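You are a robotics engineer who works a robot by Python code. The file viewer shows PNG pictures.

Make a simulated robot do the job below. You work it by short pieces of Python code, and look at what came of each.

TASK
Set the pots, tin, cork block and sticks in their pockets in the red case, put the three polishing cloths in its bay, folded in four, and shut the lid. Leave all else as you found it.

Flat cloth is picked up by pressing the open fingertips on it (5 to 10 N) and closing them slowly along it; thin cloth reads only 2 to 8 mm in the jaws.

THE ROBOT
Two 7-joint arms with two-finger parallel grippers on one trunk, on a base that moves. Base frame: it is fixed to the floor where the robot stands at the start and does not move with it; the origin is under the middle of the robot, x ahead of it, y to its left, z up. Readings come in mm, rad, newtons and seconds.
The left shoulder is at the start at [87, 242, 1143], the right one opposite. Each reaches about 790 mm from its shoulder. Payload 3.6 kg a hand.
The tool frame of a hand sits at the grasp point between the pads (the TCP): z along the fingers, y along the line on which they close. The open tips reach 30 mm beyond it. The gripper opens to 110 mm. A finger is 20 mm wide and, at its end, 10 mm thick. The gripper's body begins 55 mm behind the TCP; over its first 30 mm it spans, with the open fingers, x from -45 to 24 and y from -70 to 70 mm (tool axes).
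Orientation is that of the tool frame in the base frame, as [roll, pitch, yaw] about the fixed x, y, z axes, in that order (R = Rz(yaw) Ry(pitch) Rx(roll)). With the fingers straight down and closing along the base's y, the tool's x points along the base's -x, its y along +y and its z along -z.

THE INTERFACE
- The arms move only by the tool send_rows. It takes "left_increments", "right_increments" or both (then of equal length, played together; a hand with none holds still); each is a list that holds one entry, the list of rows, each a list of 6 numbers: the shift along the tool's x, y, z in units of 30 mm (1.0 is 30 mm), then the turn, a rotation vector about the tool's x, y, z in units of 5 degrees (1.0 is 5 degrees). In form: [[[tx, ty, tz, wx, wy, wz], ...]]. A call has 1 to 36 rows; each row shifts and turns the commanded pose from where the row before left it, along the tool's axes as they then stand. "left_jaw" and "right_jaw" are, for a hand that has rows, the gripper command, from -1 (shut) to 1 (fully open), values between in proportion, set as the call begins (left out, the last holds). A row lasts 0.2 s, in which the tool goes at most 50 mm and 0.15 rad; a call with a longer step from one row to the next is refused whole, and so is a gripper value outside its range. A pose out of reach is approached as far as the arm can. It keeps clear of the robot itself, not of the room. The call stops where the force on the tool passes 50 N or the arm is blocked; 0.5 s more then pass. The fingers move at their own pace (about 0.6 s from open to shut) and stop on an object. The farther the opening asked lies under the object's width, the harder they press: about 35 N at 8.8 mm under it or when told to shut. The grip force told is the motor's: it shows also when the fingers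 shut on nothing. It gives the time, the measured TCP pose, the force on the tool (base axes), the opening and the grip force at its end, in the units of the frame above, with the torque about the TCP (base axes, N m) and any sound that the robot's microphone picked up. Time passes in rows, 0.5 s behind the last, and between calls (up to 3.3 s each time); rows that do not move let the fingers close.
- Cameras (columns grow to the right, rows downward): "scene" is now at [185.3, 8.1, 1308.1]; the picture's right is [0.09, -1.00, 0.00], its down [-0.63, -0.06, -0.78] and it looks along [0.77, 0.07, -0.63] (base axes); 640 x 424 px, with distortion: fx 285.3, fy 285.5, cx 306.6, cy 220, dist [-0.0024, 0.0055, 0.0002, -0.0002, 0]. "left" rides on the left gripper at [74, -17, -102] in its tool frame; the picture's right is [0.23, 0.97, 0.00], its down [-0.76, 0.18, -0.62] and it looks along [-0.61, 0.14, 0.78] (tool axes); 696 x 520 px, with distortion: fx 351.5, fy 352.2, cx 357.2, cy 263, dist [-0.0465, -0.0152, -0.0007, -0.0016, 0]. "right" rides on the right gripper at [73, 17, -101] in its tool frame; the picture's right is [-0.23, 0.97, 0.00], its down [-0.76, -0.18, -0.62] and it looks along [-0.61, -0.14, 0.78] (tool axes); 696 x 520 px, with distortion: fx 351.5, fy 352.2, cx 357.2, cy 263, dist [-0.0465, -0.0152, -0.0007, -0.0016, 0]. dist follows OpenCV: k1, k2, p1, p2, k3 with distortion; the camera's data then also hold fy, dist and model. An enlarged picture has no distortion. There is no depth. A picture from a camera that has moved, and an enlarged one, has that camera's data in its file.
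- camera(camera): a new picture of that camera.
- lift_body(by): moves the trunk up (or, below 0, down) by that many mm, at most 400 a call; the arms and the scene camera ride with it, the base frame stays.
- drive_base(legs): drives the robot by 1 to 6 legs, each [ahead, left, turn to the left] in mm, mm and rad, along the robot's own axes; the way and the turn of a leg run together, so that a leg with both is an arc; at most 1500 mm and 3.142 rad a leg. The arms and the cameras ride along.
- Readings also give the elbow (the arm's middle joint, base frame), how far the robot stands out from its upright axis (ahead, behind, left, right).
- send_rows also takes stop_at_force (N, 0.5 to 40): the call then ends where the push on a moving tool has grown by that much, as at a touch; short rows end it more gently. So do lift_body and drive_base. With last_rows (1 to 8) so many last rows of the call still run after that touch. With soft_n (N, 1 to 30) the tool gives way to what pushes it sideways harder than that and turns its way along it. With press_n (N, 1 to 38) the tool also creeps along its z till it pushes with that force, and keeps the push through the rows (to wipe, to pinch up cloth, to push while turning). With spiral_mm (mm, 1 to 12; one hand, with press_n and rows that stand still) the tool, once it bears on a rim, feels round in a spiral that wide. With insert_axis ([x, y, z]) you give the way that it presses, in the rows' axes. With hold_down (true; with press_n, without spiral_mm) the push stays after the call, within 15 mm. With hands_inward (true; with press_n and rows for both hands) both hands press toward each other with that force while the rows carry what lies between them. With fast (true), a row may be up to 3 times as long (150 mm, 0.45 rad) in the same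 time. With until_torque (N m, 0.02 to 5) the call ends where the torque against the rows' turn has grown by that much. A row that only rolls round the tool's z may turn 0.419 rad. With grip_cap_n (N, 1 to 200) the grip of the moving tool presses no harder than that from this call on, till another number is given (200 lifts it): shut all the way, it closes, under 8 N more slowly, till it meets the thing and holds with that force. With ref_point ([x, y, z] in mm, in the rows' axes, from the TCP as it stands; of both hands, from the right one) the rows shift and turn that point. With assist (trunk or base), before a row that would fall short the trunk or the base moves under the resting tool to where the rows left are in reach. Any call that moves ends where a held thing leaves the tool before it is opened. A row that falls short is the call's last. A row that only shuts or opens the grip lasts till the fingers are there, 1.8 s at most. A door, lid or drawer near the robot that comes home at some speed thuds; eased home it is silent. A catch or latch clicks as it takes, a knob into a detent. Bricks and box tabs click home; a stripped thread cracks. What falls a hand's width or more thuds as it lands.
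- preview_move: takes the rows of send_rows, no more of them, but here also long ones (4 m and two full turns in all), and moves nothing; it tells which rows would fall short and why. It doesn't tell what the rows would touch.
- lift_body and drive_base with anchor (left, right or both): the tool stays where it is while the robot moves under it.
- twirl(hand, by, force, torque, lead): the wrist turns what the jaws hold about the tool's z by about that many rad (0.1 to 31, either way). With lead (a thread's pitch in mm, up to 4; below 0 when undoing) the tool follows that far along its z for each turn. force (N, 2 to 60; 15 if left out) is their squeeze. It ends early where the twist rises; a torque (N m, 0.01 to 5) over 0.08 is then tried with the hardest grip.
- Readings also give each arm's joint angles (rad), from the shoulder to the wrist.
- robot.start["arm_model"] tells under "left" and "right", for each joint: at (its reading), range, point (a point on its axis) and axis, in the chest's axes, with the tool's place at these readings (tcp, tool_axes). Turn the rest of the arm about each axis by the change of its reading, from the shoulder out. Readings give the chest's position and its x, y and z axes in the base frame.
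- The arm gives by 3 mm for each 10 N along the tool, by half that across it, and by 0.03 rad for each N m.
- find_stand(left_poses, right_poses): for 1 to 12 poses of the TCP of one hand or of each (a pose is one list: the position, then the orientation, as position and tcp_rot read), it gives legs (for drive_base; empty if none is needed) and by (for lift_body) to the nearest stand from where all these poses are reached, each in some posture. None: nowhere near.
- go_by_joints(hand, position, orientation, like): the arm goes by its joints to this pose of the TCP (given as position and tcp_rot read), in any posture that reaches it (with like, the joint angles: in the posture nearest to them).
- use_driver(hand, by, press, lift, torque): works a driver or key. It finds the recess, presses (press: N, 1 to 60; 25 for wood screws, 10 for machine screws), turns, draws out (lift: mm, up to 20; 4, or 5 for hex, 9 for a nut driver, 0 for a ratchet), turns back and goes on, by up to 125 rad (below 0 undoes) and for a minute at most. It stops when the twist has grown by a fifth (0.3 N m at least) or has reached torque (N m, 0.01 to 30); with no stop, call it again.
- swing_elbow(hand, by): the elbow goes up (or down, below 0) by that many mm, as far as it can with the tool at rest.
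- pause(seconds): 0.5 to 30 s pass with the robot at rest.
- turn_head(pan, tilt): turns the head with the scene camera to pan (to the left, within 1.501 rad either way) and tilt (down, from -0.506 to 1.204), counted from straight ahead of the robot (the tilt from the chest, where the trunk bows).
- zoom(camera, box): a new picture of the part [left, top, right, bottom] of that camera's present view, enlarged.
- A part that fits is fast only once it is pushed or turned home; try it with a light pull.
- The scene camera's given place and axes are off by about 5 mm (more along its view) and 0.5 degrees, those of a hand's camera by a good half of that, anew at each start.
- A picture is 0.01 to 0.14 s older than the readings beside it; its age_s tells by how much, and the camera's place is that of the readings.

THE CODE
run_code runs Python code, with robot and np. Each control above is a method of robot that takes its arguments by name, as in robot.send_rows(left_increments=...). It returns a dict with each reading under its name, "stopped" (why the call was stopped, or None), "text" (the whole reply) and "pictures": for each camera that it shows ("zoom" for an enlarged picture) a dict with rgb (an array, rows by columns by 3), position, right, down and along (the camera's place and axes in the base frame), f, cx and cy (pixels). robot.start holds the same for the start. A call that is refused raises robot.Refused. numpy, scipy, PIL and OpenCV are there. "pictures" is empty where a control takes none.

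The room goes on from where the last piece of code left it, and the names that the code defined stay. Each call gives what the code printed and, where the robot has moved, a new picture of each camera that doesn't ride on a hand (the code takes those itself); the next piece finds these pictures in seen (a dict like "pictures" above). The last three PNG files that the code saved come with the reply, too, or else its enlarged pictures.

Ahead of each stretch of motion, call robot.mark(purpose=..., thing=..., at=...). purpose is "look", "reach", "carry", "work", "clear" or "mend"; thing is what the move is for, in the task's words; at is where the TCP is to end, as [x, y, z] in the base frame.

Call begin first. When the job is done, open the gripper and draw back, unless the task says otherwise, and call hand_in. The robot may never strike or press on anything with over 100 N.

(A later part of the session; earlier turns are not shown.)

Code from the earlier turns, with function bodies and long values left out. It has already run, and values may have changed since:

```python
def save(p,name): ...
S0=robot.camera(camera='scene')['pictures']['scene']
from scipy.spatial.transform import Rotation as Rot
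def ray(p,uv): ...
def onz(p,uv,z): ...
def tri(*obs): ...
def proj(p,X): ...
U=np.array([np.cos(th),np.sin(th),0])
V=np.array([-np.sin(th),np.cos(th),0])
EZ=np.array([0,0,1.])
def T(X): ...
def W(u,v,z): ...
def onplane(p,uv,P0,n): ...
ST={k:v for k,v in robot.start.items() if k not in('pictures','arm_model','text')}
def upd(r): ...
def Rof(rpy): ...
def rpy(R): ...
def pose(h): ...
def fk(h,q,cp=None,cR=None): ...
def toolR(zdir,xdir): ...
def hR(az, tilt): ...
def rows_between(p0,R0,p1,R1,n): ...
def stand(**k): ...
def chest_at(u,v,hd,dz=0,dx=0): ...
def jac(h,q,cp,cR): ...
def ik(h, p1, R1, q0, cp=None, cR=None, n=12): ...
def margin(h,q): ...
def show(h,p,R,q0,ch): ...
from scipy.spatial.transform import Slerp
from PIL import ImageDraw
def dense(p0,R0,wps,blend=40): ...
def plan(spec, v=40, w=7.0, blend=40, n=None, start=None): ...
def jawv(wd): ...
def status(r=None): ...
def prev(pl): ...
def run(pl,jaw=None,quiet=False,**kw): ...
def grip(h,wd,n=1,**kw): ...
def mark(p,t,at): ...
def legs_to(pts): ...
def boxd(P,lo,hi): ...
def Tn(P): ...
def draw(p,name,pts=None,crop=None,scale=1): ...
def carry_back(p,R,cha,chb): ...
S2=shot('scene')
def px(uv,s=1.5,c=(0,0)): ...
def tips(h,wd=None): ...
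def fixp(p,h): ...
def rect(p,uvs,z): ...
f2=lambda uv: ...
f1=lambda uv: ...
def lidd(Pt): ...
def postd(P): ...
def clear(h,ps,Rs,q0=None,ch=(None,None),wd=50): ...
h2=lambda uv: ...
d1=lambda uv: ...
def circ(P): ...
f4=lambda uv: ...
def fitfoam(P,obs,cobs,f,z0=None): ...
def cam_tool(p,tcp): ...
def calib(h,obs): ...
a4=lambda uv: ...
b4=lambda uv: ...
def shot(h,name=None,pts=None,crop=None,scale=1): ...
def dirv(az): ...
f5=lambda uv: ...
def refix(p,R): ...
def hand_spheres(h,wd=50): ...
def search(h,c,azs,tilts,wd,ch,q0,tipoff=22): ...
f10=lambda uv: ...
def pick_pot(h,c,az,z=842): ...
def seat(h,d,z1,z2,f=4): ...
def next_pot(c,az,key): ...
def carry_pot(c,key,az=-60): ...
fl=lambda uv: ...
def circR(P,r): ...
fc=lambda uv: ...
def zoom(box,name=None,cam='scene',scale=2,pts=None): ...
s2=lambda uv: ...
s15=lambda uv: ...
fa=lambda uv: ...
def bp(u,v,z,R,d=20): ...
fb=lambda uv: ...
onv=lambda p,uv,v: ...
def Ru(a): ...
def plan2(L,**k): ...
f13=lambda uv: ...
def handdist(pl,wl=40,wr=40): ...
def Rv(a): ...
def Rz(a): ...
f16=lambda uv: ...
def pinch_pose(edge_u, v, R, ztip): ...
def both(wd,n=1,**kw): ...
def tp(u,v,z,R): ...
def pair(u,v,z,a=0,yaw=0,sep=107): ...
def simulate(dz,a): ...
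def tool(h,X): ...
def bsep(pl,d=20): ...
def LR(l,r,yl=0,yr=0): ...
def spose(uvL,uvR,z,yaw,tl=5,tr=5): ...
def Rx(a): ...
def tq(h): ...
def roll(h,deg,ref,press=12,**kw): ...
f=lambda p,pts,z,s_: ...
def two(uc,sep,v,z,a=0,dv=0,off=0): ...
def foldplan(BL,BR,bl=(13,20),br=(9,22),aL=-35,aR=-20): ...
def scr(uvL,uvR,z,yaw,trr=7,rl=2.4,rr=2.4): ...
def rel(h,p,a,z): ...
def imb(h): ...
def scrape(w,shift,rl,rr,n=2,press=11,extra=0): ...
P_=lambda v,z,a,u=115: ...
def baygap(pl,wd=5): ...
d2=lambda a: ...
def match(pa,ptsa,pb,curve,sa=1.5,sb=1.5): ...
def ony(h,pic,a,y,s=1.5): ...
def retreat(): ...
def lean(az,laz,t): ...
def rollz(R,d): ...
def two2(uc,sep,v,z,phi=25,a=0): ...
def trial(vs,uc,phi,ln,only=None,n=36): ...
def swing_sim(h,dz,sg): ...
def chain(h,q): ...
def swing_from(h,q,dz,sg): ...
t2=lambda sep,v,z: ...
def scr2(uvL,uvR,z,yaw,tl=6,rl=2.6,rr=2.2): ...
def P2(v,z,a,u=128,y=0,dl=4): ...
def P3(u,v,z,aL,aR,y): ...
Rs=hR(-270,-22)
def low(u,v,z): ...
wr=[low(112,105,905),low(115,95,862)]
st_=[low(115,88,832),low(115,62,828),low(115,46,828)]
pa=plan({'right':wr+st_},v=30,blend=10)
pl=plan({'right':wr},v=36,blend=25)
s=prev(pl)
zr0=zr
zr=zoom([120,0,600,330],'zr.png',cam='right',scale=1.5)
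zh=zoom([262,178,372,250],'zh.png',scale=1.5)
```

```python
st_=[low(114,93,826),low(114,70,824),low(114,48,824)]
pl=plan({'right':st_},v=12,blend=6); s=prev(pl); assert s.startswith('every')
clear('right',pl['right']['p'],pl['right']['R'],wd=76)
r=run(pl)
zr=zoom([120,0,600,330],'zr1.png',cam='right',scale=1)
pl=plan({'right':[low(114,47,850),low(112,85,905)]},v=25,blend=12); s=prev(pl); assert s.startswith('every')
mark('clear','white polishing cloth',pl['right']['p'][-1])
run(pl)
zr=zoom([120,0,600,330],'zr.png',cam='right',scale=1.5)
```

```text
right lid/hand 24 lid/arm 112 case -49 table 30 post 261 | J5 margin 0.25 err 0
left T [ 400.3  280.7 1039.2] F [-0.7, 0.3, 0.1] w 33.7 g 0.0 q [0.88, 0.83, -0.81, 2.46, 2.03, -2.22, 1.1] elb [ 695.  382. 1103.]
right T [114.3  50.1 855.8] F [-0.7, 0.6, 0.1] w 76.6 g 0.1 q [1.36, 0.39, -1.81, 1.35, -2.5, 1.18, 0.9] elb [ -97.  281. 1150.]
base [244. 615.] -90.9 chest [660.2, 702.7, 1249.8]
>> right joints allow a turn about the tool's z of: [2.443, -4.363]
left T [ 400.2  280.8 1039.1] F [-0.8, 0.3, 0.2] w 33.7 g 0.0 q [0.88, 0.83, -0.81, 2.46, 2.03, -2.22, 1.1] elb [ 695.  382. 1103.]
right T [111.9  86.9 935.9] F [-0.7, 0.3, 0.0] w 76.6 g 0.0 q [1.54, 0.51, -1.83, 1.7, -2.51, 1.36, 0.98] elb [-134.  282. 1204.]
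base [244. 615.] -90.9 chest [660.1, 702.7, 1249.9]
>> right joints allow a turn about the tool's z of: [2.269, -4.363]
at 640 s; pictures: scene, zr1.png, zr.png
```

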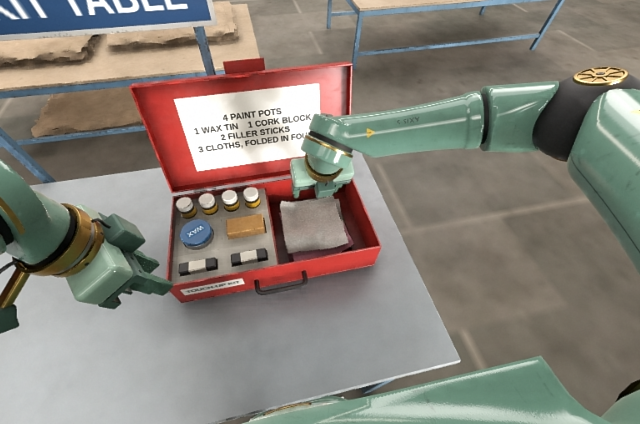

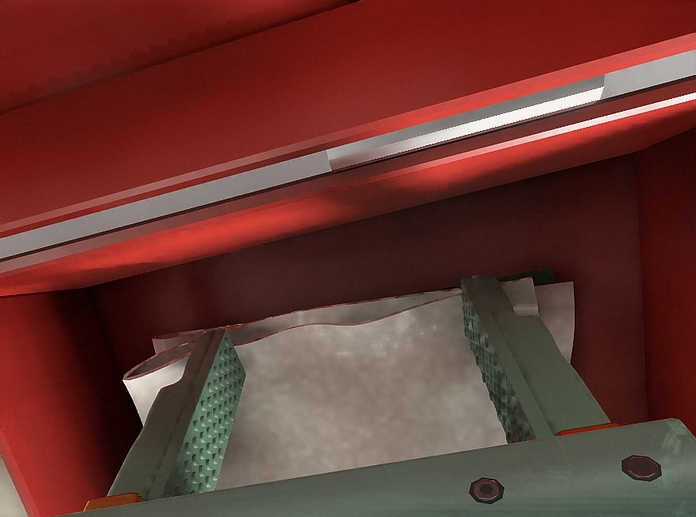

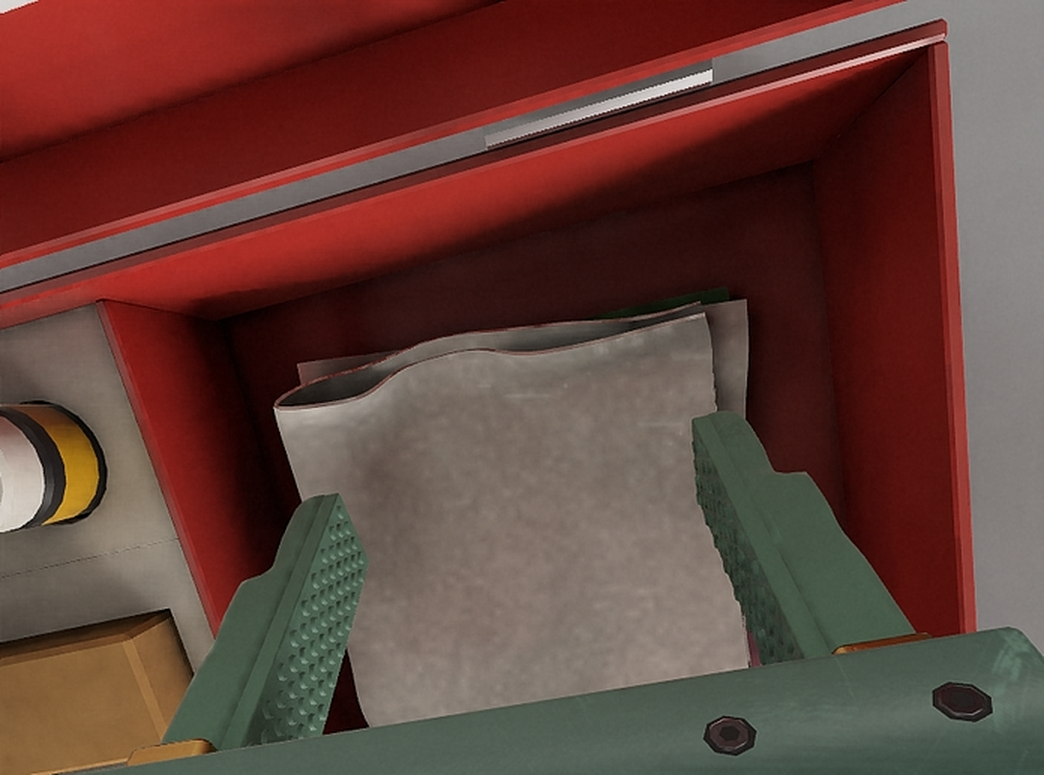

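```python
import inspect
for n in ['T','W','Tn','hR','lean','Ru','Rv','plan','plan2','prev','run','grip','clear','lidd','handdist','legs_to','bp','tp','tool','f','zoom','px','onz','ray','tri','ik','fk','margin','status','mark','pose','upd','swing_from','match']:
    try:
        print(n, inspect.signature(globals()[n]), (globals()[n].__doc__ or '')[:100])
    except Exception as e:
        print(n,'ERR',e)
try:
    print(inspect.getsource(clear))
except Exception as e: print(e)
print(ST.keys() if hasattr(ST,'keys') else type(ST))
from PIL import Image
r=robot.camera(camera='scene'); ps=r['pictures']['scene']
Image.fromarray(ps['rgb']).resize((1280,848),Image.LANCZOS).save('s.png')
r2=robot.camera(camera='right'); pr=r2['pictures']['right']; Image.fromarray(pr['rgb']).resize((1044,780),Image.LANCZOS).save('r.png')
r3=robot.camera(camera='left'); pl_=r3['pictures']['left']; Image.fromarray(pl_['rgb']).resize((1044,780),Image.LANCZOS).save('l.png')
print(r['text'])
```

```text
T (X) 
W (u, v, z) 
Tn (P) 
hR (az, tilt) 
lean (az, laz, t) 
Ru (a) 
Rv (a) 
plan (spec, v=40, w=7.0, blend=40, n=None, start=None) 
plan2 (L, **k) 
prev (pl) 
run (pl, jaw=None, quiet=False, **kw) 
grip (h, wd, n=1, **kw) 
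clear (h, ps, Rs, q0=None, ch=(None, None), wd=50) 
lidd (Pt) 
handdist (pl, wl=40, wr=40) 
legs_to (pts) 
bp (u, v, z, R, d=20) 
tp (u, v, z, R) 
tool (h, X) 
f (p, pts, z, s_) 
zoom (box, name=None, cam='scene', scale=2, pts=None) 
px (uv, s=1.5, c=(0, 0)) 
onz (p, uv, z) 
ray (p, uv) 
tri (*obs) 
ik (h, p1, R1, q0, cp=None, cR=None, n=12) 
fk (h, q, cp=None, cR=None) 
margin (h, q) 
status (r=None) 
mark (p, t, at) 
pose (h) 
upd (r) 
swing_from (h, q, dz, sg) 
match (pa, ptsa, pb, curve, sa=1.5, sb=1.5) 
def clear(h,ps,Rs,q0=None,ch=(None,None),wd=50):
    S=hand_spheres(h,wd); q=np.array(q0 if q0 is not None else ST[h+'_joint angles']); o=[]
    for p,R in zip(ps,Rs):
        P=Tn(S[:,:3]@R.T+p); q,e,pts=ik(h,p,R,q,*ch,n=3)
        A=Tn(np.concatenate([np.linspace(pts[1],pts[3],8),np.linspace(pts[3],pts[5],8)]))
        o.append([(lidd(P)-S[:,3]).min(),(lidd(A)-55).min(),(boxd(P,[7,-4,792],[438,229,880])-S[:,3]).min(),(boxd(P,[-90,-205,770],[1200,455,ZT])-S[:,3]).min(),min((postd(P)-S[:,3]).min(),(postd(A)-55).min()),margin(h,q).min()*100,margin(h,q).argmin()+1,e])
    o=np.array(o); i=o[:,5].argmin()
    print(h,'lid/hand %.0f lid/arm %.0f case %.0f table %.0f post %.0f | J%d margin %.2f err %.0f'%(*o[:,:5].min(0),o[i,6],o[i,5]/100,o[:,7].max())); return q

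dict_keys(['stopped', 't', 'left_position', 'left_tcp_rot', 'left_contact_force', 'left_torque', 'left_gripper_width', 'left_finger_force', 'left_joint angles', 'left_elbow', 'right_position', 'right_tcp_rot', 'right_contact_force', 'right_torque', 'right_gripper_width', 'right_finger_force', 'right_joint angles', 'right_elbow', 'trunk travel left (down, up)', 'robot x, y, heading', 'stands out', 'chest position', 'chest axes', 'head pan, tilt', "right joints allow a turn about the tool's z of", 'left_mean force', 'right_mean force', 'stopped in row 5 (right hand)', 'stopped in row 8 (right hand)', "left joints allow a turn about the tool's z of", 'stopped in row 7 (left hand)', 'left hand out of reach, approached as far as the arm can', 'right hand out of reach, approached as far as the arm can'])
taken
at 640 s; pictures: s.png, r.png, l.png
```

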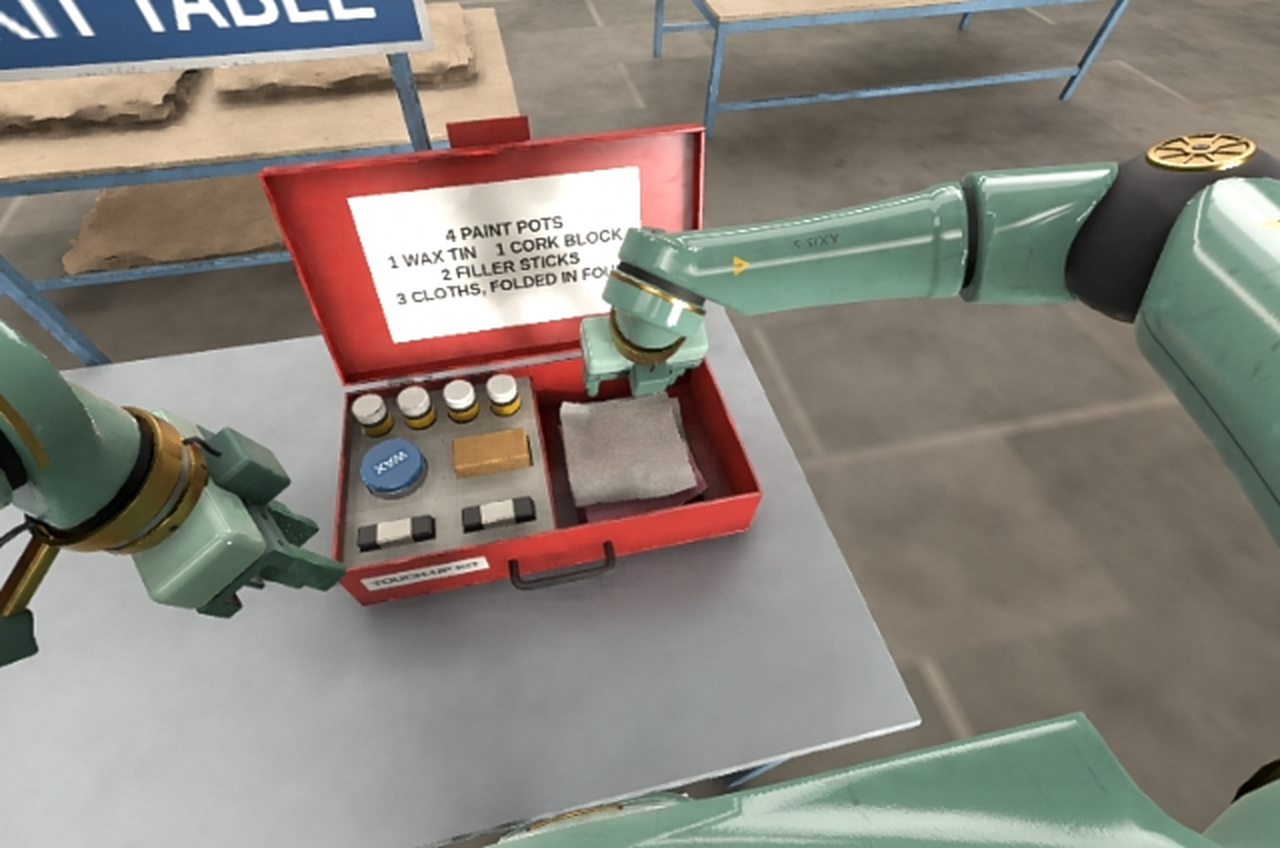

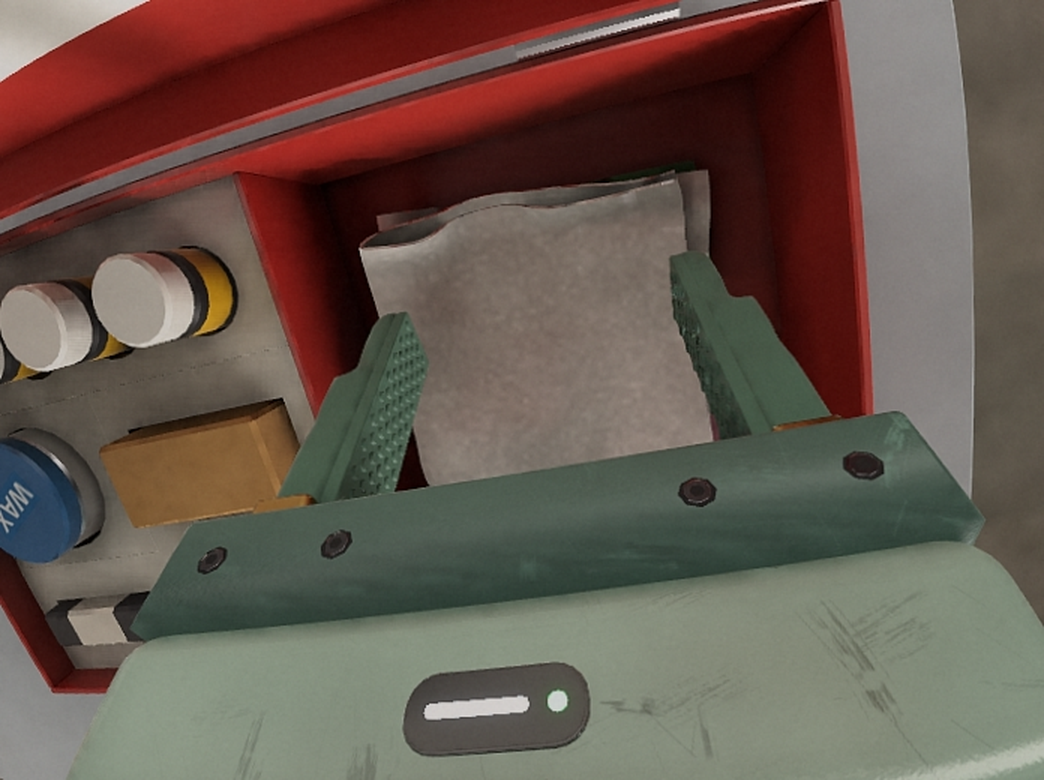

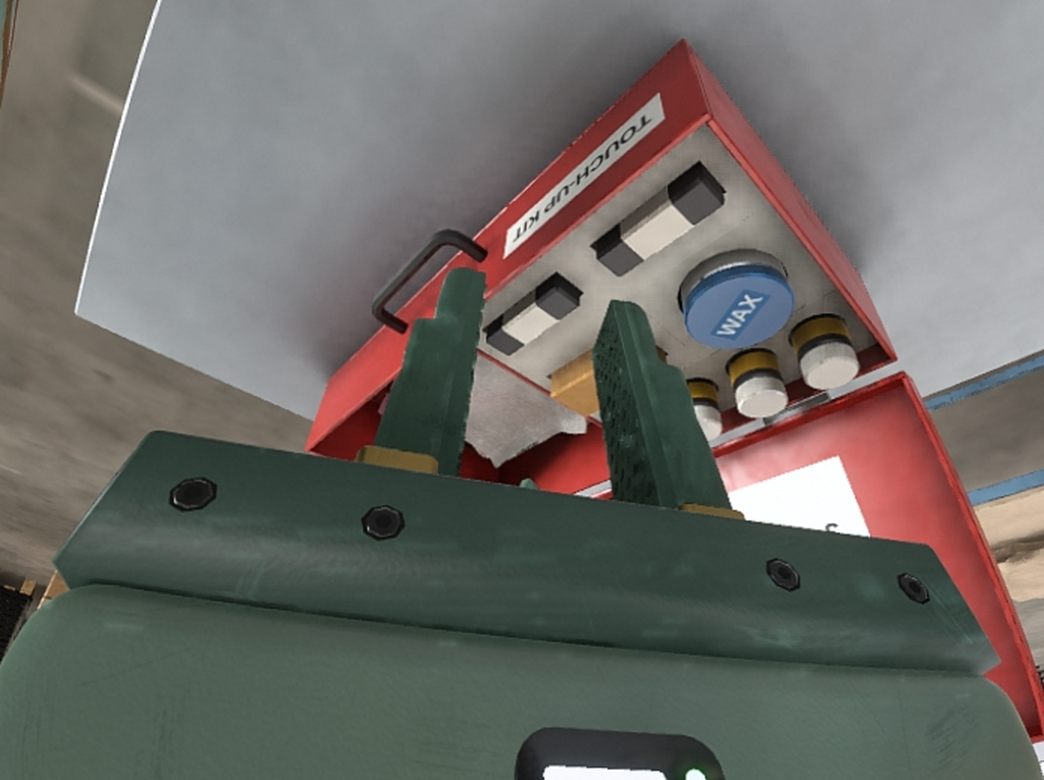

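```python
zt=zoom([205,45,285,95],'zt.png',scale=1)
print(zt['rgb'].shape)
pics=[k for k,v in globals().items() if isinstance(v,dict) and 'rgb' in v]
print(len(pics))
for k in pics:
    v=globals()[k]; print(k,v['rgb'].shape[:2],T(v['position']).round().astype(int).tolist(),end=' | ')
```

```text
(422, 640, 3)
66
S0 (424, 640) [-319, -50, 1308] | L0 (520, 696) [-128, 101, 1111] | R0 (520, 696) [-208, -195, 1072] | zt (422, 640) [223, 486, 1392] | zz (422, 640) [227, 486, 1392] | S1 (424, 640) [-354, -29, 1269] | S2 (424, 640) [-229, -65, 1294] | P1 (520, 696) [164, -193, 1024] | pr (520, 696) [94, 58, 1056] | S3 (424, 640) [-293, 392, 1294] | P4 (520, 696) [255, 100, 1047] | P5 (520, 696) [254, 169, 1026] | raw (520, 696) [-113, 570, 1111] | P6 (520, 696) [-3, -137, 995] | P7 (520, 696) [330, 173, 1047] | Zs (422, 640) [-293, 393, 1294] | Zr (517, 696) [519, 57, 918] | P1c (520, 696) [164, -194, 1031] | P2c (520, 696) [186, -165, 984] | P3c (520, 696) [193, -151, 962] | P8 (520, 696) [202, -156, 1000] | P9 (520, 696) [244, -140, 957] | S4 (424, 640) [-238, 279, 1294] | S5 (424, 640) [646, 510, 1293] | Zp (422, 640) [603, 519, 1293] | S6 (424, 640) [603, 519, 1293] | P10 (520, 696) [-22, 382, 1023] | P11 (520, 696) [237, 36, 1055] | r1 (520, 696) [434, 301, 1199] | pl_ (520, 696) [477, 344, 1119] | PL (520, 696) [936, 218, 1312] | PR (520, 696) [458, 217, 1047] | S7 (424, 640) [481, 398, 1286] | Z7 (422, 640) [481, 398, 1286] | PLa (520, 696) [569, 88, 904] | Zp1 (422, 640) [481, 398, 1286] | Zg1 (422, 640) [481, 398, 1286] | Zk (422, 640) [481, 398, 1287] | S8 (424, 640) [770, 439, 1287] | Zp2 (422, 640) [770, 439, 1287] | Zw2 (422, 640) [770, 439, 1287] | Zg2 (517, 696) [1031, 245, 1082] | Zg3 (422, 640) [770, 439, 1287] | Zg4 (422, 640) [771, 440, 1287] | S9 (424, 640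) [599, 555, 1400] | Za (422, 640) [599, 555, 1400] | Zb (422, 640) [599, 555, 1400] | PRa (520, 696) [691, 116, 1052] | Zl (517, 696) [936, 218, 1312] | z1 (422, 640) [610, 556, 1399] | l1 (520, 696) [951, 303, 1144] | zr (517, 696) [95, 56, 1063] | zh (422, 640) [223, 487, 1392] | zl (517, 696) [271, 76, 968] | z2 (422, 640) [622, 555, 1400] | l0 (520, 696) [948, 279, 841] | r0 (520, 696) [422, 291, 896] | zp (422, 640) [620, 422, 1399] | zh2 (422, 640) [223, 486, 1391] | zr0 (517, 696) [-69, 167, 1224] | zl2 (517, 696) [275, 170, 1179] | zr2 (517, 696) [490, 371, 1030] | za (422, 640) [622, 555, 1400] | zb (422, 640) [622, 555, 1400] | zlf (520, 696) [1003, 366, 1271] | ps (424, 640) [223, 486, 1392] |
at 640 s; pictures: zt.png
```

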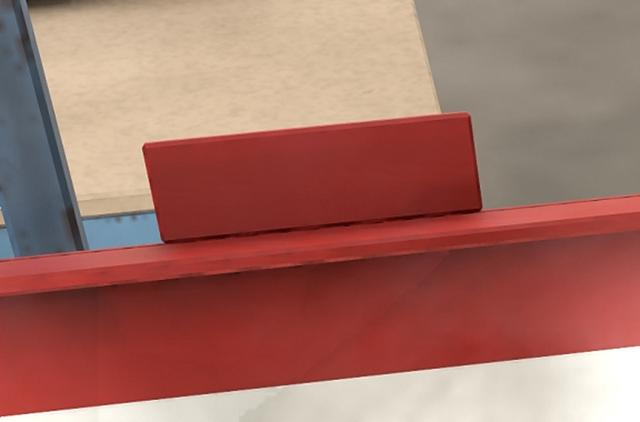

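```python
names=['S0','S1','S2','S3','S4','S5','S6','S7','S8','S9','ps','L0','R0','r1','PL','zr0','zl2']
tiles=[];INFO={}
for k in names:
    p=globals()[k]; X=W(222,-104,1109)
    if (X-np.array(p['position']))@np.array(p['along'])<50: continue
    uv=proj(p,[X])[0]; H,Wd=p['rgb'].shape[:2]
    if 0<uv[0]<Wd and 0<uv[1]<H:
        c=(int(uv[0])-40,int(uv[1])-30,int(uv[0])+40,int(uv[1])+30)
        im=Image.fromarray(p['rgb']).crop(c).resize((400,300),Image.LANCZOS); d=ImageDraw.Draw(im); d.text((5,5),k,fill=(255,255,0))
        tiles.append(im); INFO[k]=c; print(k,c,T(p['position']).round())
M=Image.new('RGB',(1200,300*((len(tiles)+2)//3)))
for i,t in enumerate(tiles): M.paste(t,(400*(i%3),300*(i//3)))
M.save('tabs.png')
```

```text
S0 (285, 92, 365, 152) [-319.  -50. 1308.]
S2 (270, 47, 350, 107) [-229.  -65. 1294.]
S3 (589, 35, 669, 95) [-293.  392. 1294.]
S4 (537, 50, 617, 110) [-238.  279. 1294.]
S5 (520, 15, 600, 75) [ 646.  510. 1293.]
S6 (288, -7, 368, 53) [ 603.  519. 1293.]
S7 (433, -11, 513, 49) [ 481.  398. 1286.]
S9 (570, 95, 650, 155) [ 599.  555. 1400.]
ps (205, 35, 285, 95) [ 223.  486. 1392.]
PL (401, 317, 481, 377) [ 936.  218. 1312.]
at 640 s; pictures: tabs.png
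```

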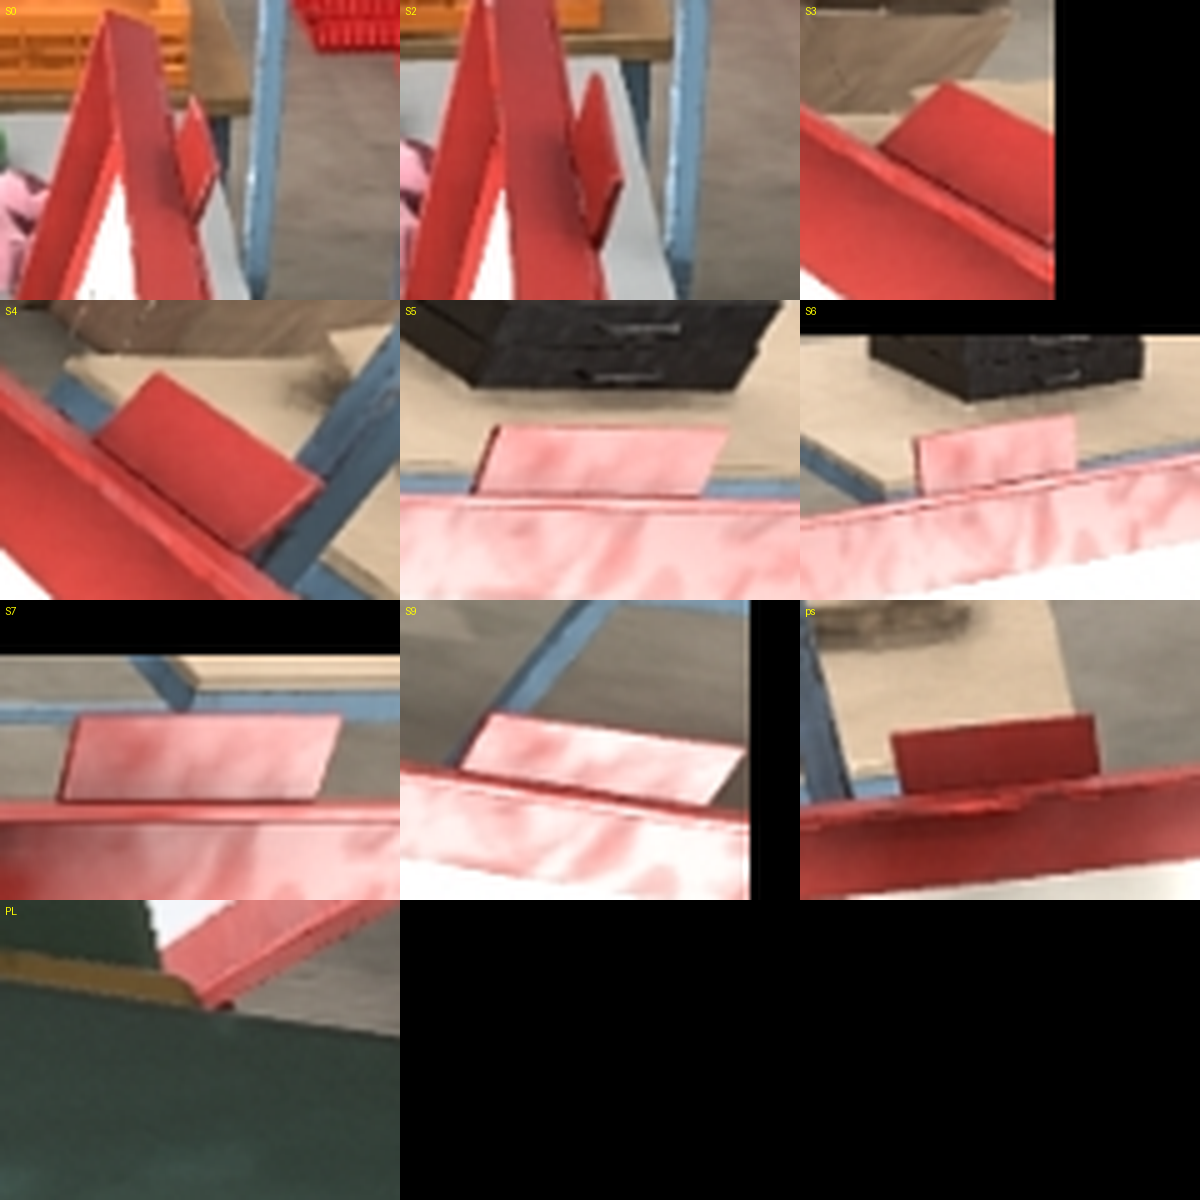

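```python
def ob(k,xy): return (globals()[k],px(xy,5,INFO[k][:2]))
A=tri(ob('S0',(192,97)),ob('S2',(194,73)),ob('S3',(146,80)),ob('S4',(158,71)),ob('S5',(98,126)),ob('S7',(78,115)),ob('S9',(91,113)),(zt,(144,147)))
B=tri(ob('S0',(216,168)),ob('S2',(216,183)),ob('S4',(320,183)),ob('S5',(330,128)),ob('S7',(343,115)),ob('S9',(345,149)),(zt,(470,117)))
A0=tri(ob('S3',(80,148)),ob('S4',(93,140)),ob('S7',(64,200)),(zt,(164,240)))
B0=tri(ob('S0',(193,222)),ob('S2',(193,246)),ob('S4',(243,250)),ob('S7',(315,200)),(zt,(481,208)))
for n,x in zip('A B A0 B0'.split(),(A,B,A0,B0)): print(n,T(x[0]).round(1),x[1])
zhinge=zoom([165,165,285,215],'zh.png',scale=1.5)
draw(S0,'s0.png',crop=(230,70,400,330),scale=4)
draw(S2,'s2.png',crop=(200,20,400,330),scale=3.5)
```

```text
A [ 263.3 -105.2 1118.1] [2.3, 1.0, 1.6, 1.4, 0.7, 1.4, 0.4, 1.1]
B [ 183.9 -105.6 1117.9] [0.7, 1.4, 1.6, 0.4, 0.6, 0.8, 0.7]
A0 [ 262.5 -100.9 1097.6] [1.2, 0.9, 1.1, 1.7]
B0 [ 184.   -98.7 1098.9] [1.1, 0.9, 1.9, 0.6, 1.0]
at 640 s; pictures: zh.png, s0.png, s2.png
```

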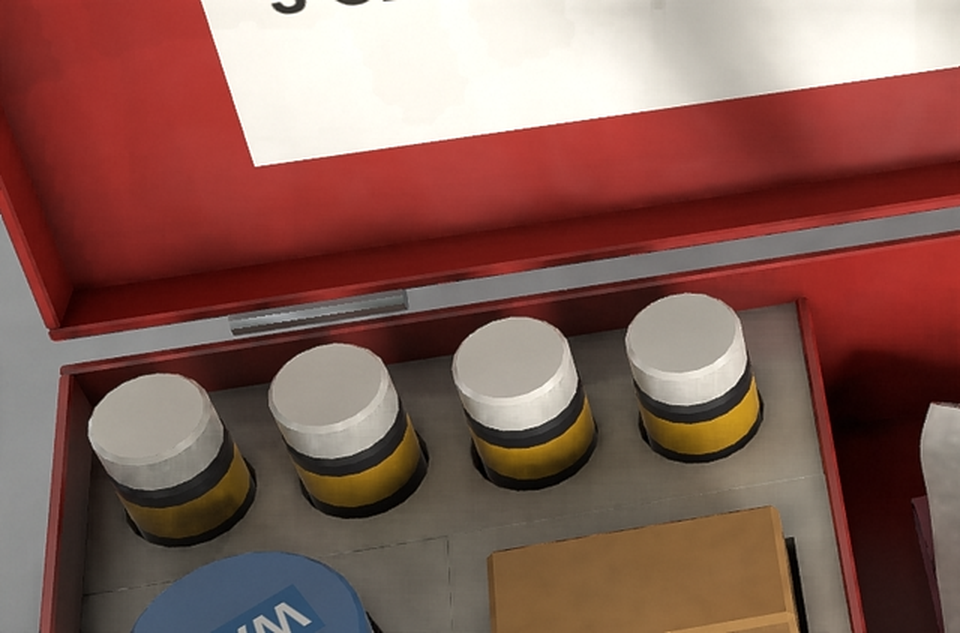

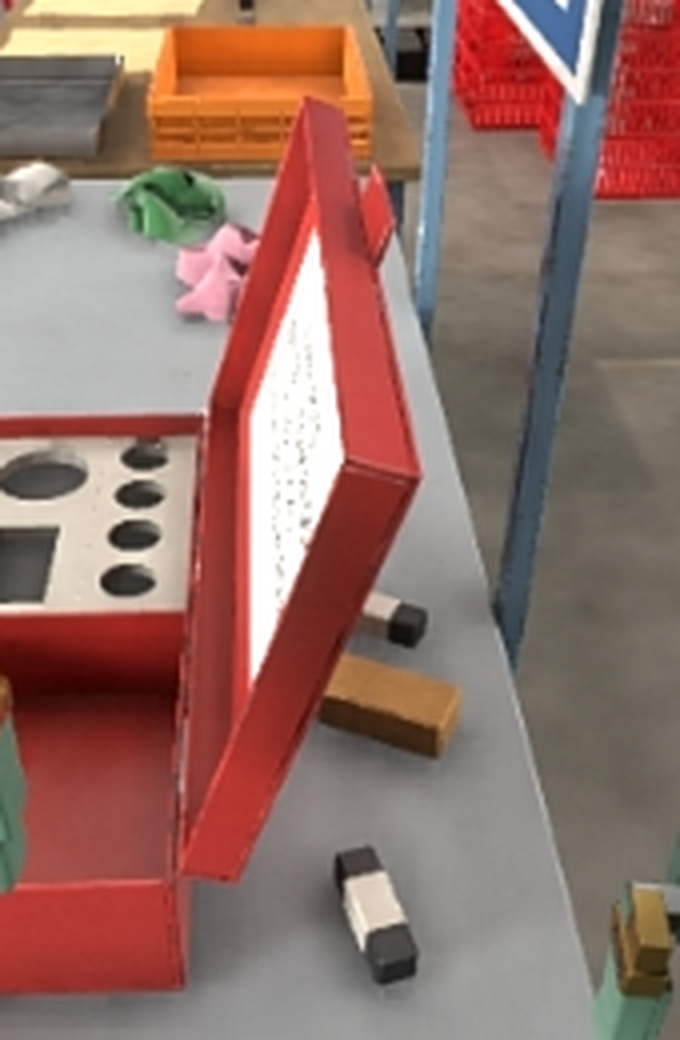

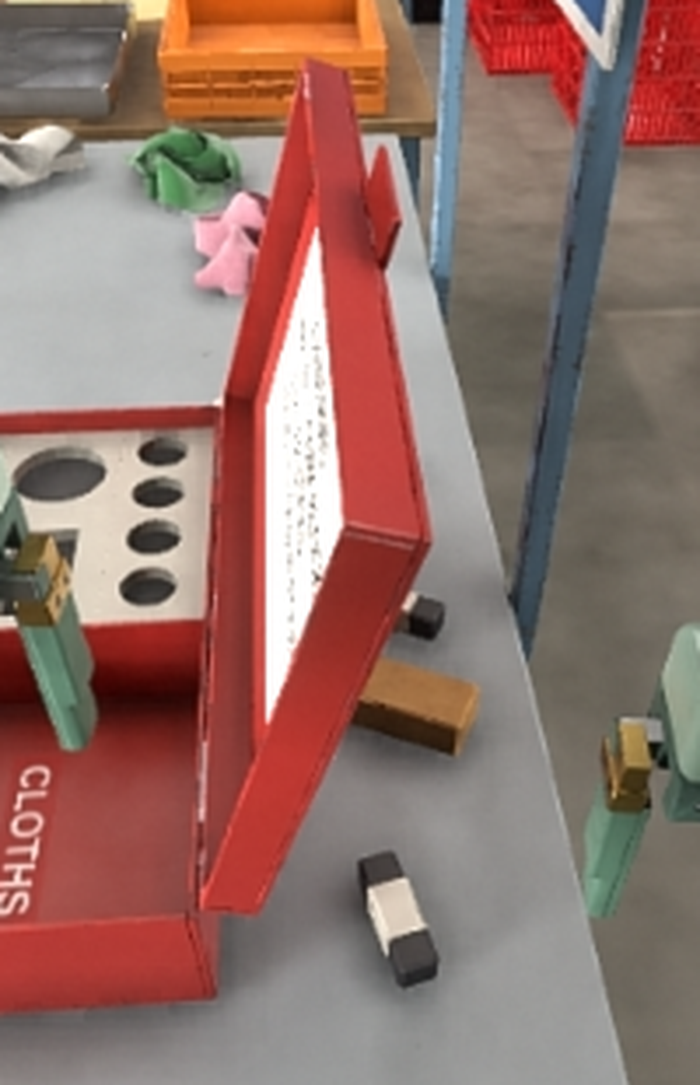

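```python
HG=np.array([-6.,881.]); RW,RT,H0,H1=235.,256.,23.,27.
def fork(thd,m,beta,w=18,c=2.5,u=222,dr=0,dh=0,HG=HG):
    mr=np.radians(m); d=np.array([-np.cos(mr),-np.sin(mr)]); n=np.array([np.sin(mr),-np.cos(mr)])
    Kr=RW+c-min(n[0]*w/2,n[0]*(w/2+10))
    def slack(Kh):
        K=np.array([Kr,Kh]); rn=(K+n*w/2)[0]; rf=(K-n*w/2)[0]
        near=min(w/2-(np.array([r,H0])-K)@n for r in (rn,RT)); far=min(w/2+(np.array([r,H1])-K)@n for r in (rf,RT))
        return near,far
    hs=np.linspace(10,40,601); s=np.array([slack(x) for x in hs]); i=np.abs(s[:,0]-s[:,1]).argmin()
    t=np.radians(thd); er=np.array([np.cos(t),np.sin(t)]); en=np.array([-np.sin(t),np.cos(t)])
    K=HG+(Kr+dr)*er+(hs[i]+dh)*en
    R=Ru(m+thd-90)@hR(-180,-beta); b=np.radians(beta)
    corner=np.array([-10*np.sign(beta),0,30.])
    return W(u,K[0],K[1])-R@corner,R,s[i,0],Kr,hs[i]
R=hR(-180,-35); print('axes in T',(np.stack([U,V,EZ])@R).round(2).T)
def mth(t): return np.interp(t,[0,85,107.7],[25,0,-17.7])
for t in (107.7,95,85,60,30,0):
    p,R,s,Kr,Kh=fork(t,mth(t),35); print(t,T(p).round(),round(s,1),round(Kr,1),round(Kh,1))
def arc(b0,b1,t0=107.7,t1=0,n=25,**k):
    return [fork(t,mth(t),np.interp(t,[0,107.7],[b1,b0]),**k)[:2] for t in np.linspace(t0,t1,n)]
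for (bu,bv,b0,b1) in [(244,615,35,40),(244,548,35,40),(320,548,35,40),(380,548,30,45),(380,548,35,35),(440,548,20,45)]:
    D=(bu-244)*U+(bv-615)*V
    Ar=[(p-D,R) for p,R in arc(b0,b1,n=12)]
    p0,R0=pose('right'); pa,Ra=Ar[0]
    up=[(p0+45*EZ+25*V,p0*0 if False else R0),(W(T(pa)[0]*.5+56,70,1120),Slerp([0,1],Rot.from_matrix([R0,Ra]))(0.6).as_matrix()),(pa+60*EZ,Ra)]
    q=np.array(ST['right_joint angles']); qs=[]
    for p,R in up+Ar:
        q,e,pts=ik('right',p,R,q); qs.append((q.copy(),e,T(pts[3]+D),np.linalg.norm(pts[5]-pts[1])))
    print((bu,bv,b0,b1))
    for i in (3,8,14): print('   q',qs[i][0].round(2),'e',round(qs[i][1]),'elb',qs[i][2].round(),'sw',round(qs[i][3]))
    pl=plan({'right':up+Ar},n=36,blend=10); print('   ',prev(pl)[:420])
```

```text
axes in T [[ 0.82  0.    0.57]
 [ 0.   -1.   -0.  ]
 [ 0.57  0.   -0.82]]
107.7 [ 213. -105. 1135.] 4.7 243.3 26.6
95 [ 213.  -51. 1148.] 5.9 240.1 26.0
85 [ 213.   -8. 1150.] 7.0 237.5 25.0
60 [ 213.  103. 1126.] 5.7 236.3 23.8
30 [ 213.  207. 1040.] 3.8 235.0 22.3
0 [213. 255. 915.] 1.7 233.7 20.7
(244, 615, 35, 40)
   q [ 2.17 -0.31 -3.29  0.77 -2.15  4.66 -4.15] e 310 elb [  82.  381. 1489.] sw 377
   q [ 0.99 -0.45 -3.   -1.47 -2.03  3.88 -3.67] e 0 elb [ 136.  363. 1051.] sw 407
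   q [-0.12  0.01 -3.53 -1.76 -2.24  5.72 -5.17] e 0 elb [-15. 655. 949.] sw 337
    right hand would fall short: row 17, 18, 19, 30, 31, 32, 33, 34, 35, 36 (row 17: the arm is stretched; short by 22.0 mm and 0.07 rad; another posture of the arm reaches the last pose; with assist the robot looks for a place from which the rows are in reach)
(244, 548, 35, 40)
   q [ 1.74 -0.2  -1.81 -0.04 -1.29  1.85 -1.99] e 9 elb [  39.  186. 1274.] sw 602
   q [ 1.43 -1.1  -1.93 -1.74 -1.53  2.24 -2.99] e 0 elb [ 286.  381. 1211.] sw 342
   q [ 0.54 -1.18 -1.49 -1.88 -0.09  1.92 -4.34] e 0 elb [ 296.  452. 1166.] sw 308
    right hand would fall short: row 19, 30, 31, 32, 33, 34, 35, 36 (row 19: the arm is stretched; short by 14.0 mm and 0.035 rad; another posture of the arm reaches the last pose; with assist the robot looks for a place from which the rows are in reach)
(320, 548, 35, 40)
   q [ 1.75  0.03 -1.71  0.19 -1.4   1.85 -2.  ] e 0 elb [  89.  184. 1270.] sw 603
   q [ 1.78  0.94 -1.65  2.19 -1.89  0.93 -0.67] e 0 elb [-165.  293. 1269.] sw 328
   q [ 0.68  1.02 -1.8   2.32 -4.38  0.9   0.16] e 0 elb [-178.  400. 1087.] sw 294
    right hand would fall short: row 19, 30, 31, 32, 33, 34, 35, 36 (row 19: the arm is stretched; short by 6.0 mm and 0.017 rad; another posture of the arm reaches the last pose; with assist the robot looks for a place from which the rows are in reach)
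(380, 548, 30, 45)
   q [ 1.78  0.1  -1.83  0.19 -1.41  1.93 -2.1 ] e 1 elb [ 127.  184. 1275.] sw 603
   q [ 1.82  1.12 -1.69  2.18 -1.73  0.93 -0.92] e 0 elb [-137.  338. 1269.] sw 329
   q [ 0.57  1.25 -1.64  2.26 -4.71  0.59  0.7 ] e 0 elb [-155.  443. 1135.] sw 309
    right hand would fall short: row 19, 30, 31, 32, 33, 34, 35, 36 (row 19: the arm is stretched; short by 8.0 mm and 0.017 rad; another posture of the arm reaches the last pose; with assist the robot looks for a place from which the rows are in reach)
(380, 548, 35, 35)
   q [ 1.76  0.13 -1.75  0.19 -1.4   1.93 -2.12] e 0 elb [ 118.  184. 1270.] sw 603
   q [ 1.8   1.11 -1.66  2.19 -1.78  0.98 -0.89] e 0 elb [-135.  334. 1267.] sw 327
   q [ 0.7   1.18 -1.84  2.34 -4.49  0.91  0.28] e 0 elb [-146.  423. 1124.] sw 287
    right hand would fall short: row 19, 30, 31, 32, 33, 34, 35, 36 (row 19: the arm is stretched; short by 4.0 mm and 0.017 rad; another posture of the arm reaches the last pose; with assist the robot looks for a place from which the rows are in reach)
(440, 548, 20, 45)
   q [ 1.82  0.13 -2.04  0.19 -1.4   1.98 -2.17] e 2 elb [ 174.  185. 1283.] sw 603
   q [ 2.04  1.23 -1.91  2.17 -1.66  0.98 -1.07] e 0 elb [ -93.  373. 1286.] sw 332
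   q [ 2.48  2.27 -3.2   2.2  -4.07 -0.35  0.34] e 0 elb [ -44.  615. 1082.] sw 326
    right hand would fall short: row 19, 30, 31, 32, 33, 34, 35, 36 (row 19: the arm is stretched; short by 20.0 mm and 0.035 rad; another posture of the arm reaches the last pose; with assist the robot looks for a place from which the rows are in reach)
at 640 s; pictures: scene
```

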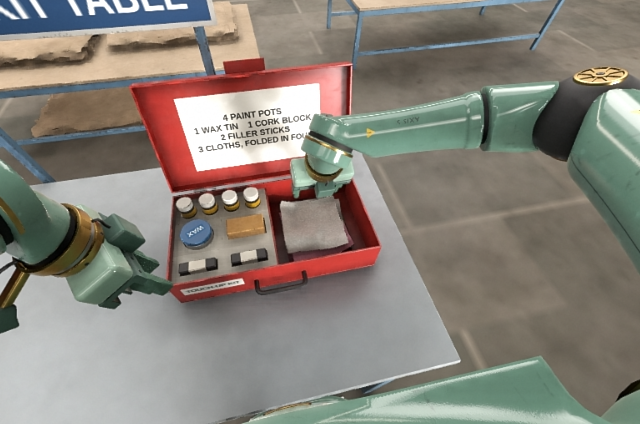

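```python
for h in ('left','right'):
    p,R,pts,ax=fk(h,np.array(ST[h+'_joint angles'])); print(h,Tn(pts).round().tolist(),'wrist-tcp',(R.T@(pts[5]-p)).round(),(R.T@(pts[6]-p)).round())
def forkL(thd,m,beta,w=18,u=240,**k):
    return fork(thd,m,-beta,w=w,u=u,**k)
def arcL(b0,b1,m0=-20,m1=25,t0=107.7,t1=0,n=12,**k):
    return [forkL(t,np.interp(t,[0,85,107.7],[m1,0,m0]),np.interp(t,[0,107.7],[b1,b0]),**k)[:2] for t in np.linspace(t0,t1,n)]
for (bu,bv,b0,b1,m0) in [(244,548,35,35,-22),(244,548,40,40,-22),(244,580,40,40,-25),(244,548,20,20,-25),(160,548,35,35,-22),(100,548,30,35,-22)]:
    D=(bu-244)*U+(bv-615)*V
    Ar=[(p-D,R) for p,R in arcL(b0,b1,m0)]
    pa,Ra=Ar[0]; up=[(pa+50*EZ+60*V,Ra)]
    q=np.array(ST['left_joint angles']); qs=[]
    for p,R in up+Ar:
        q,e,pts=ik('left',p,R,q); qs.append((q.copy(),e,T(pts[3]+D),np.linalg.norm(pts[5]-pts[1]),T(pts[5]+D)))
    print((bu,bv,b0,b1,m0))
    for i in (1,6,12): print('   q',qs[i][0].round(2),'e',round(qs[i][1]),'elb',qs[i][2].round(),'sw',round(qs[i][3]),'wr',qs[i][4].round())
    p0,R0=pose('right')
    pl=plan({'left':up+Ar,'right':[(p0+80*EZ,R0),(W(-150,150,1050),R0)]},n=36,blend=10)
    pl['right']=plan({'right':[(p0+80*EZ,R0),(W(-150,150,1050),R0)]},n=10)['right']; pl['right']['rows']+=[[0.]*6]*26
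    print('   ',prev(pl)[:520])
```

```text
left [[412.0, 559.0, 1248.0], [480.0, 558.0, 1248.0], [549.0, 513.0, 1204.0], [695.0, 382.0, 1103.0], [616.0, 339.0, 1137.0], [443.0, 306.0, 1223.0], [431.0, 299.0, 1170.0]] wrist-tcp [  -0.   -0. -190.] [  -0.   -0. -135.]
right [[65.0, 562.0, 1248.0], [-3.0, 563.0, 1248.0], [-50.0, 483.0, 1238.0], [-135.0, 282.0, 1204.0], [-64.0, 225.0, 1172.0], [111.0, 159.0, 1112.0], [111.0, 138.0, 1062.0]] wrist-tcp [  -0.    0. -190.] [  -0.    0. -135.]
(244, 548, 35, 35, -22)
   q [ 1.53 -0.11 -0.42  0.47  1.6  -1.94 -0.57] e 0 elb [ 432.  182. 1233.] sw 597 wr [ 358.  -92. 1291.]
   q [ 0.87  0.2  -0.58  2.13  1.68 -2.23  0.25] e 0 elb [ 524.  257. 1045.] sw 344 wr [ 358.  171. 1266.]
   q [-0.05  0.55 -1.05  2.26 -0.44 -0.81 -0.26] e 0 elb [621. 516. 969.] sw 309 wr [358. 396. 980.]
    left hand would fall short: row 30, 31, 32, 33 (row 30: joint 4 at its end (1 is at the shoulder); short by 17.0 mm and 0.052 rad; another posture of the arm reaches the last pose; with assist the robot looks for a place from which the rows are in reach)
(244, 548, 40, 40, -22)
   q [ 1.48 -0.08 -0.37  0.53  1.64 -1.93 -0.58] e 0 elb [ 441.  182. 1217.] sw 594 wr [ 374.  -93. 1280.]
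   q [ 0.81  0.19 -0.51  2.13  1.66 -2.16  0.14] e 0 elb [ 523.  270. 1030.] sw 342 wr [ 374.  166. 1256.]
   q [-0.25  0.45 -0.78  2.25 -0.1  -0.55 -0.83] e 0 elb [597. 570. 968.] sw 311 wr [374. 386. 976.]
    left hand would fall short: row 30, 31, 32 (row 30: joint 4 at its end (1 is at the shoulder); short by 16.0 mm and 0.052 rad; another posture of the arm reaches the last pose; with assist the robot looks for a place from which the rows are in reach)
(244, 580, 40, 40, -25)
   q [ 1.78 -0.17 -0.21 -0.12  1.36 -1.61 -1.05] e 12 elb [ 431.  214. 1240.] sw 601 wr [ 377.  -68. 1279.]
   q [ 2.49 -0.41 -0.01 -1.62  1.83 -0.93 -2.36] e 0 elb [ 355.  351. 1478.] sw 373 wr [ 374.  166. 1256.]
   q [ 1.48 -0.59 -0.06 -1.82  3.68 -2.   -3.85] e 0 elb [ 304.  265. 1229.] sw 323 wr [374. 386. 976.]
    left hand would fall short: row 17 (row 17: the arm is stretched; short by 13.0 mm and 0.0 rad; another posture of the arm reaches the last pose; with assist the robot looks for a place from which the rows are in reach)
(244, 548, 20, 20, -25)
   q [ 1.62 -0.19 -0.56  0.38  1.48 -1.94 -0.51] e 0 elb [ 403.  188. 1259.] sw 600 wr [ 306.  -79. 1315.]
   q [ 1.09  0.2  -0.82  2.06  1.81 -2.45  0.61] e 0 elb [ 520.  219. 1097.] sw 359 wr [ 306.  180. 1288.]
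   q [ 0.71  0.42 -1.9   2.22 -0.08 -1.92  0.73] e 0 elb [ 580.  326. 1001.] sw 320 wr [306. 418. 990.]
    left hand would fall short: row 31, 32, 33, 34, 35, 36 (row 31: the arm would meet the robot's body; short by 25.0 mm and 0.07 rad; the last pose is in reach with the trunk moved by 100.0 mm; with assist the robot looks for a place from which the rows are in reach)
(160, 548, 35, 35, -22)
   q [ 1.44  0.06 -0.37  0.67  1.74 -2.14 -0.48] e 0 elb [ 402.  181. 1204.] sw 586 wr [ 358.  -92. 1291.]
   q [ 0.79  0.39 -0.39  2.21  1.87 -2.25  0.16] e 0 elb [ 503.  281. 1041.] sw 323 wr [ 358.  171. 1266.]
   q [-0.56  0.37 -0.36  2.35  0.5  -0.48 -1.54] e 0 elb [500. 648. 997.] sw 287 wr [358. 396. 980.]
    left hand would fall short: row 28, 29, 30, 31, 32, 33, 34, 35, 36 (row 28: joint 4 at its end (1 is at the shoulder); short by 14.0 mm and 0.035 rad; another posture of the arm reaches the last pose; with assist the robot looks for a place from which the rows are in reach)
(100, 548, 30, 35, -22)
   q [ 1.45  0.15 -0.38  0.69  1.78 -2.26 -0.46] e 0 elb [ 368.  182. 1208.] sw 585 wr [ 341.  -91. 1301.]
   q [ 0.75  0.52 -0.27  2.22  2.   -2.29  0.12] e 0 elb [ 482.  300. 1047.] sw 319 wr [ 349.  173. 1271.]
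   q [-0.63 -0.23  0.21  2.35  1.43 -1.19 -2.28] e 0 elb [ 274.  673. 1000.] sw 285 wr [358. 396. 980.]
    left hand would fall short: row 28, 29, 30, 31, 32, 33, 34, 35, 36 (row 28: joint 4 at its end (1 is at the shoulder); short by 21.0 mm and 0.052 rad; another posture of the arm reaches the last pose; with assist the robot looks for a place from which the rows are in reach)
at 640 s; pictures: scene
```

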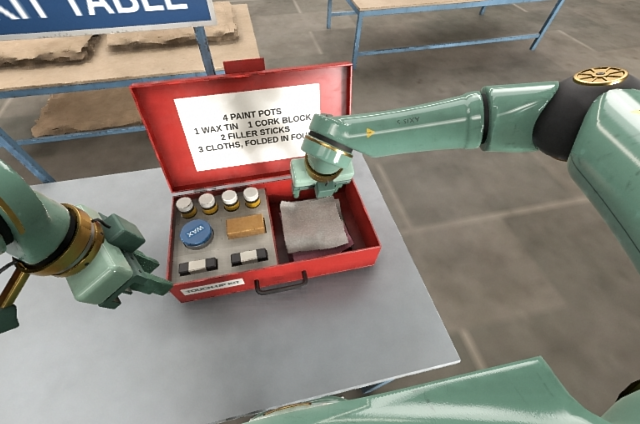

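```python
def mprof(t,m0): return np.interp(t,[0,40,70,88,107.7],[25,24,12,-4,m0])
def wprof(t): return 18 if t>75 else 24
def LP(t,m0=-22,b=40,u=236,**k): 
    k.setdefault('w',wprof(t)); return forkL(t,mprof(t,m0),b,u=u,**k)[:2]
def lidd_t(Pt,t):
    t=np.radians(t); dv=Pt[:,1]-HG[0]; dz=Pt[:,2]-HG[1]
    Q=np.stack([Pt[:,0],dv*np.cos(t)+dz*np.sin(t),-dv*np.sin(t)+dz*np.cos(t)],1)
    return boxd(Q,[5,0,0],[440,235,27])
ths=np.linspace(107.7,0,19)
for (bv,m0) in [(555,-20),(560,-22),(565,-24)]:
    D=(bv-615)*V
    Ar=[LP(t,m0) for t in ths]; pre=LP(107.7,m0,dr=40)
    q=np.array(ST['left_joint angles']); q,_,_=ik('left',pre[0]-D,pre[1],q); out=[]
    for t,(p,R) in zip(ths,Ar):
        q,e,pts=ik('left',p-D,R,q,n=4); S=hand_spheres('left',wprof(t))[16:]; P=Tn(S[:,:3]@R.T+p)
        Aa=Tn(np.concatenate([np.linspace(pts[1],pts[3],8),np.linspace(pts[3],pts[5],8)])+D)
        out.append([(lidd_t(P,t)-S[:,3]).min(),(lidd_t(Aa,t)-55).min(),(postd(P)-S[:,3]).min(),(P[:,2]-S[:,3]).min(),q[3],np.linalg.norm(pts[5]-pts[1])])
    out=np.array(out); print(bv,m0,'min',out.min(0).round(2),'max',out.max(0).round(2)[-2:])
    p0,R0=pose('right')
    wp=[(pre[0]-D,pre[1])]+[(p-D,R) for p,R in Ar]
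    a=plan({'left':wp[:1]},n=8)['left']; b=plan({'left':wp[1:]},n=28,blend=5,start={'left':wp[0]})['left']
    rr=plan({'right':[(p0+70*EZ,R0),(W(-130,220,1040),hR(-240,-15))]},n=8)['right']
    print('  ',prev({'left':dict(rows=a['rows']+b['rows']),'right':dict(rows=rr['rows']+[[0.]*6]*28)})[:500])
```

```text
555 -20 min [ 31.58  58.15  29.36 868.98   0.28 247.19] max [  2.49 602.35]
   left hand would fall short: row 8, 9, 10 (row 8: the arm is stretched; short by 19.0 mm and 0.035 rad; another posture of the arm reaches the last pose; with assist the robot looks for a place from which the rows are in reach)
560 -22 min [ 31.58  59.82  31.76 868.98   0.25 250.93] max [  2.48 602.62]
   left hand would fall short: row 8, 9, 10 (row 8: the arm is stretched; short by 18.0 mm and 0.035 rad; another posture of the arm reaches the last pose; with assist the robot looks for a place from which the rows are in reach)
565 -24 min [ 31.58 115.09  34.22 868.98  -2.08 254.73] max [  0.19 602.85]
   left hand would fall short: row 8, 9, 10 (row 8: the arm is stretched; short by 18.0 mm and 0.035 rad; another posture of the arm reaches the last pose; with assist the robot looks for a place from which the rows are in reach)
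at 640 s; pictures: scene
```

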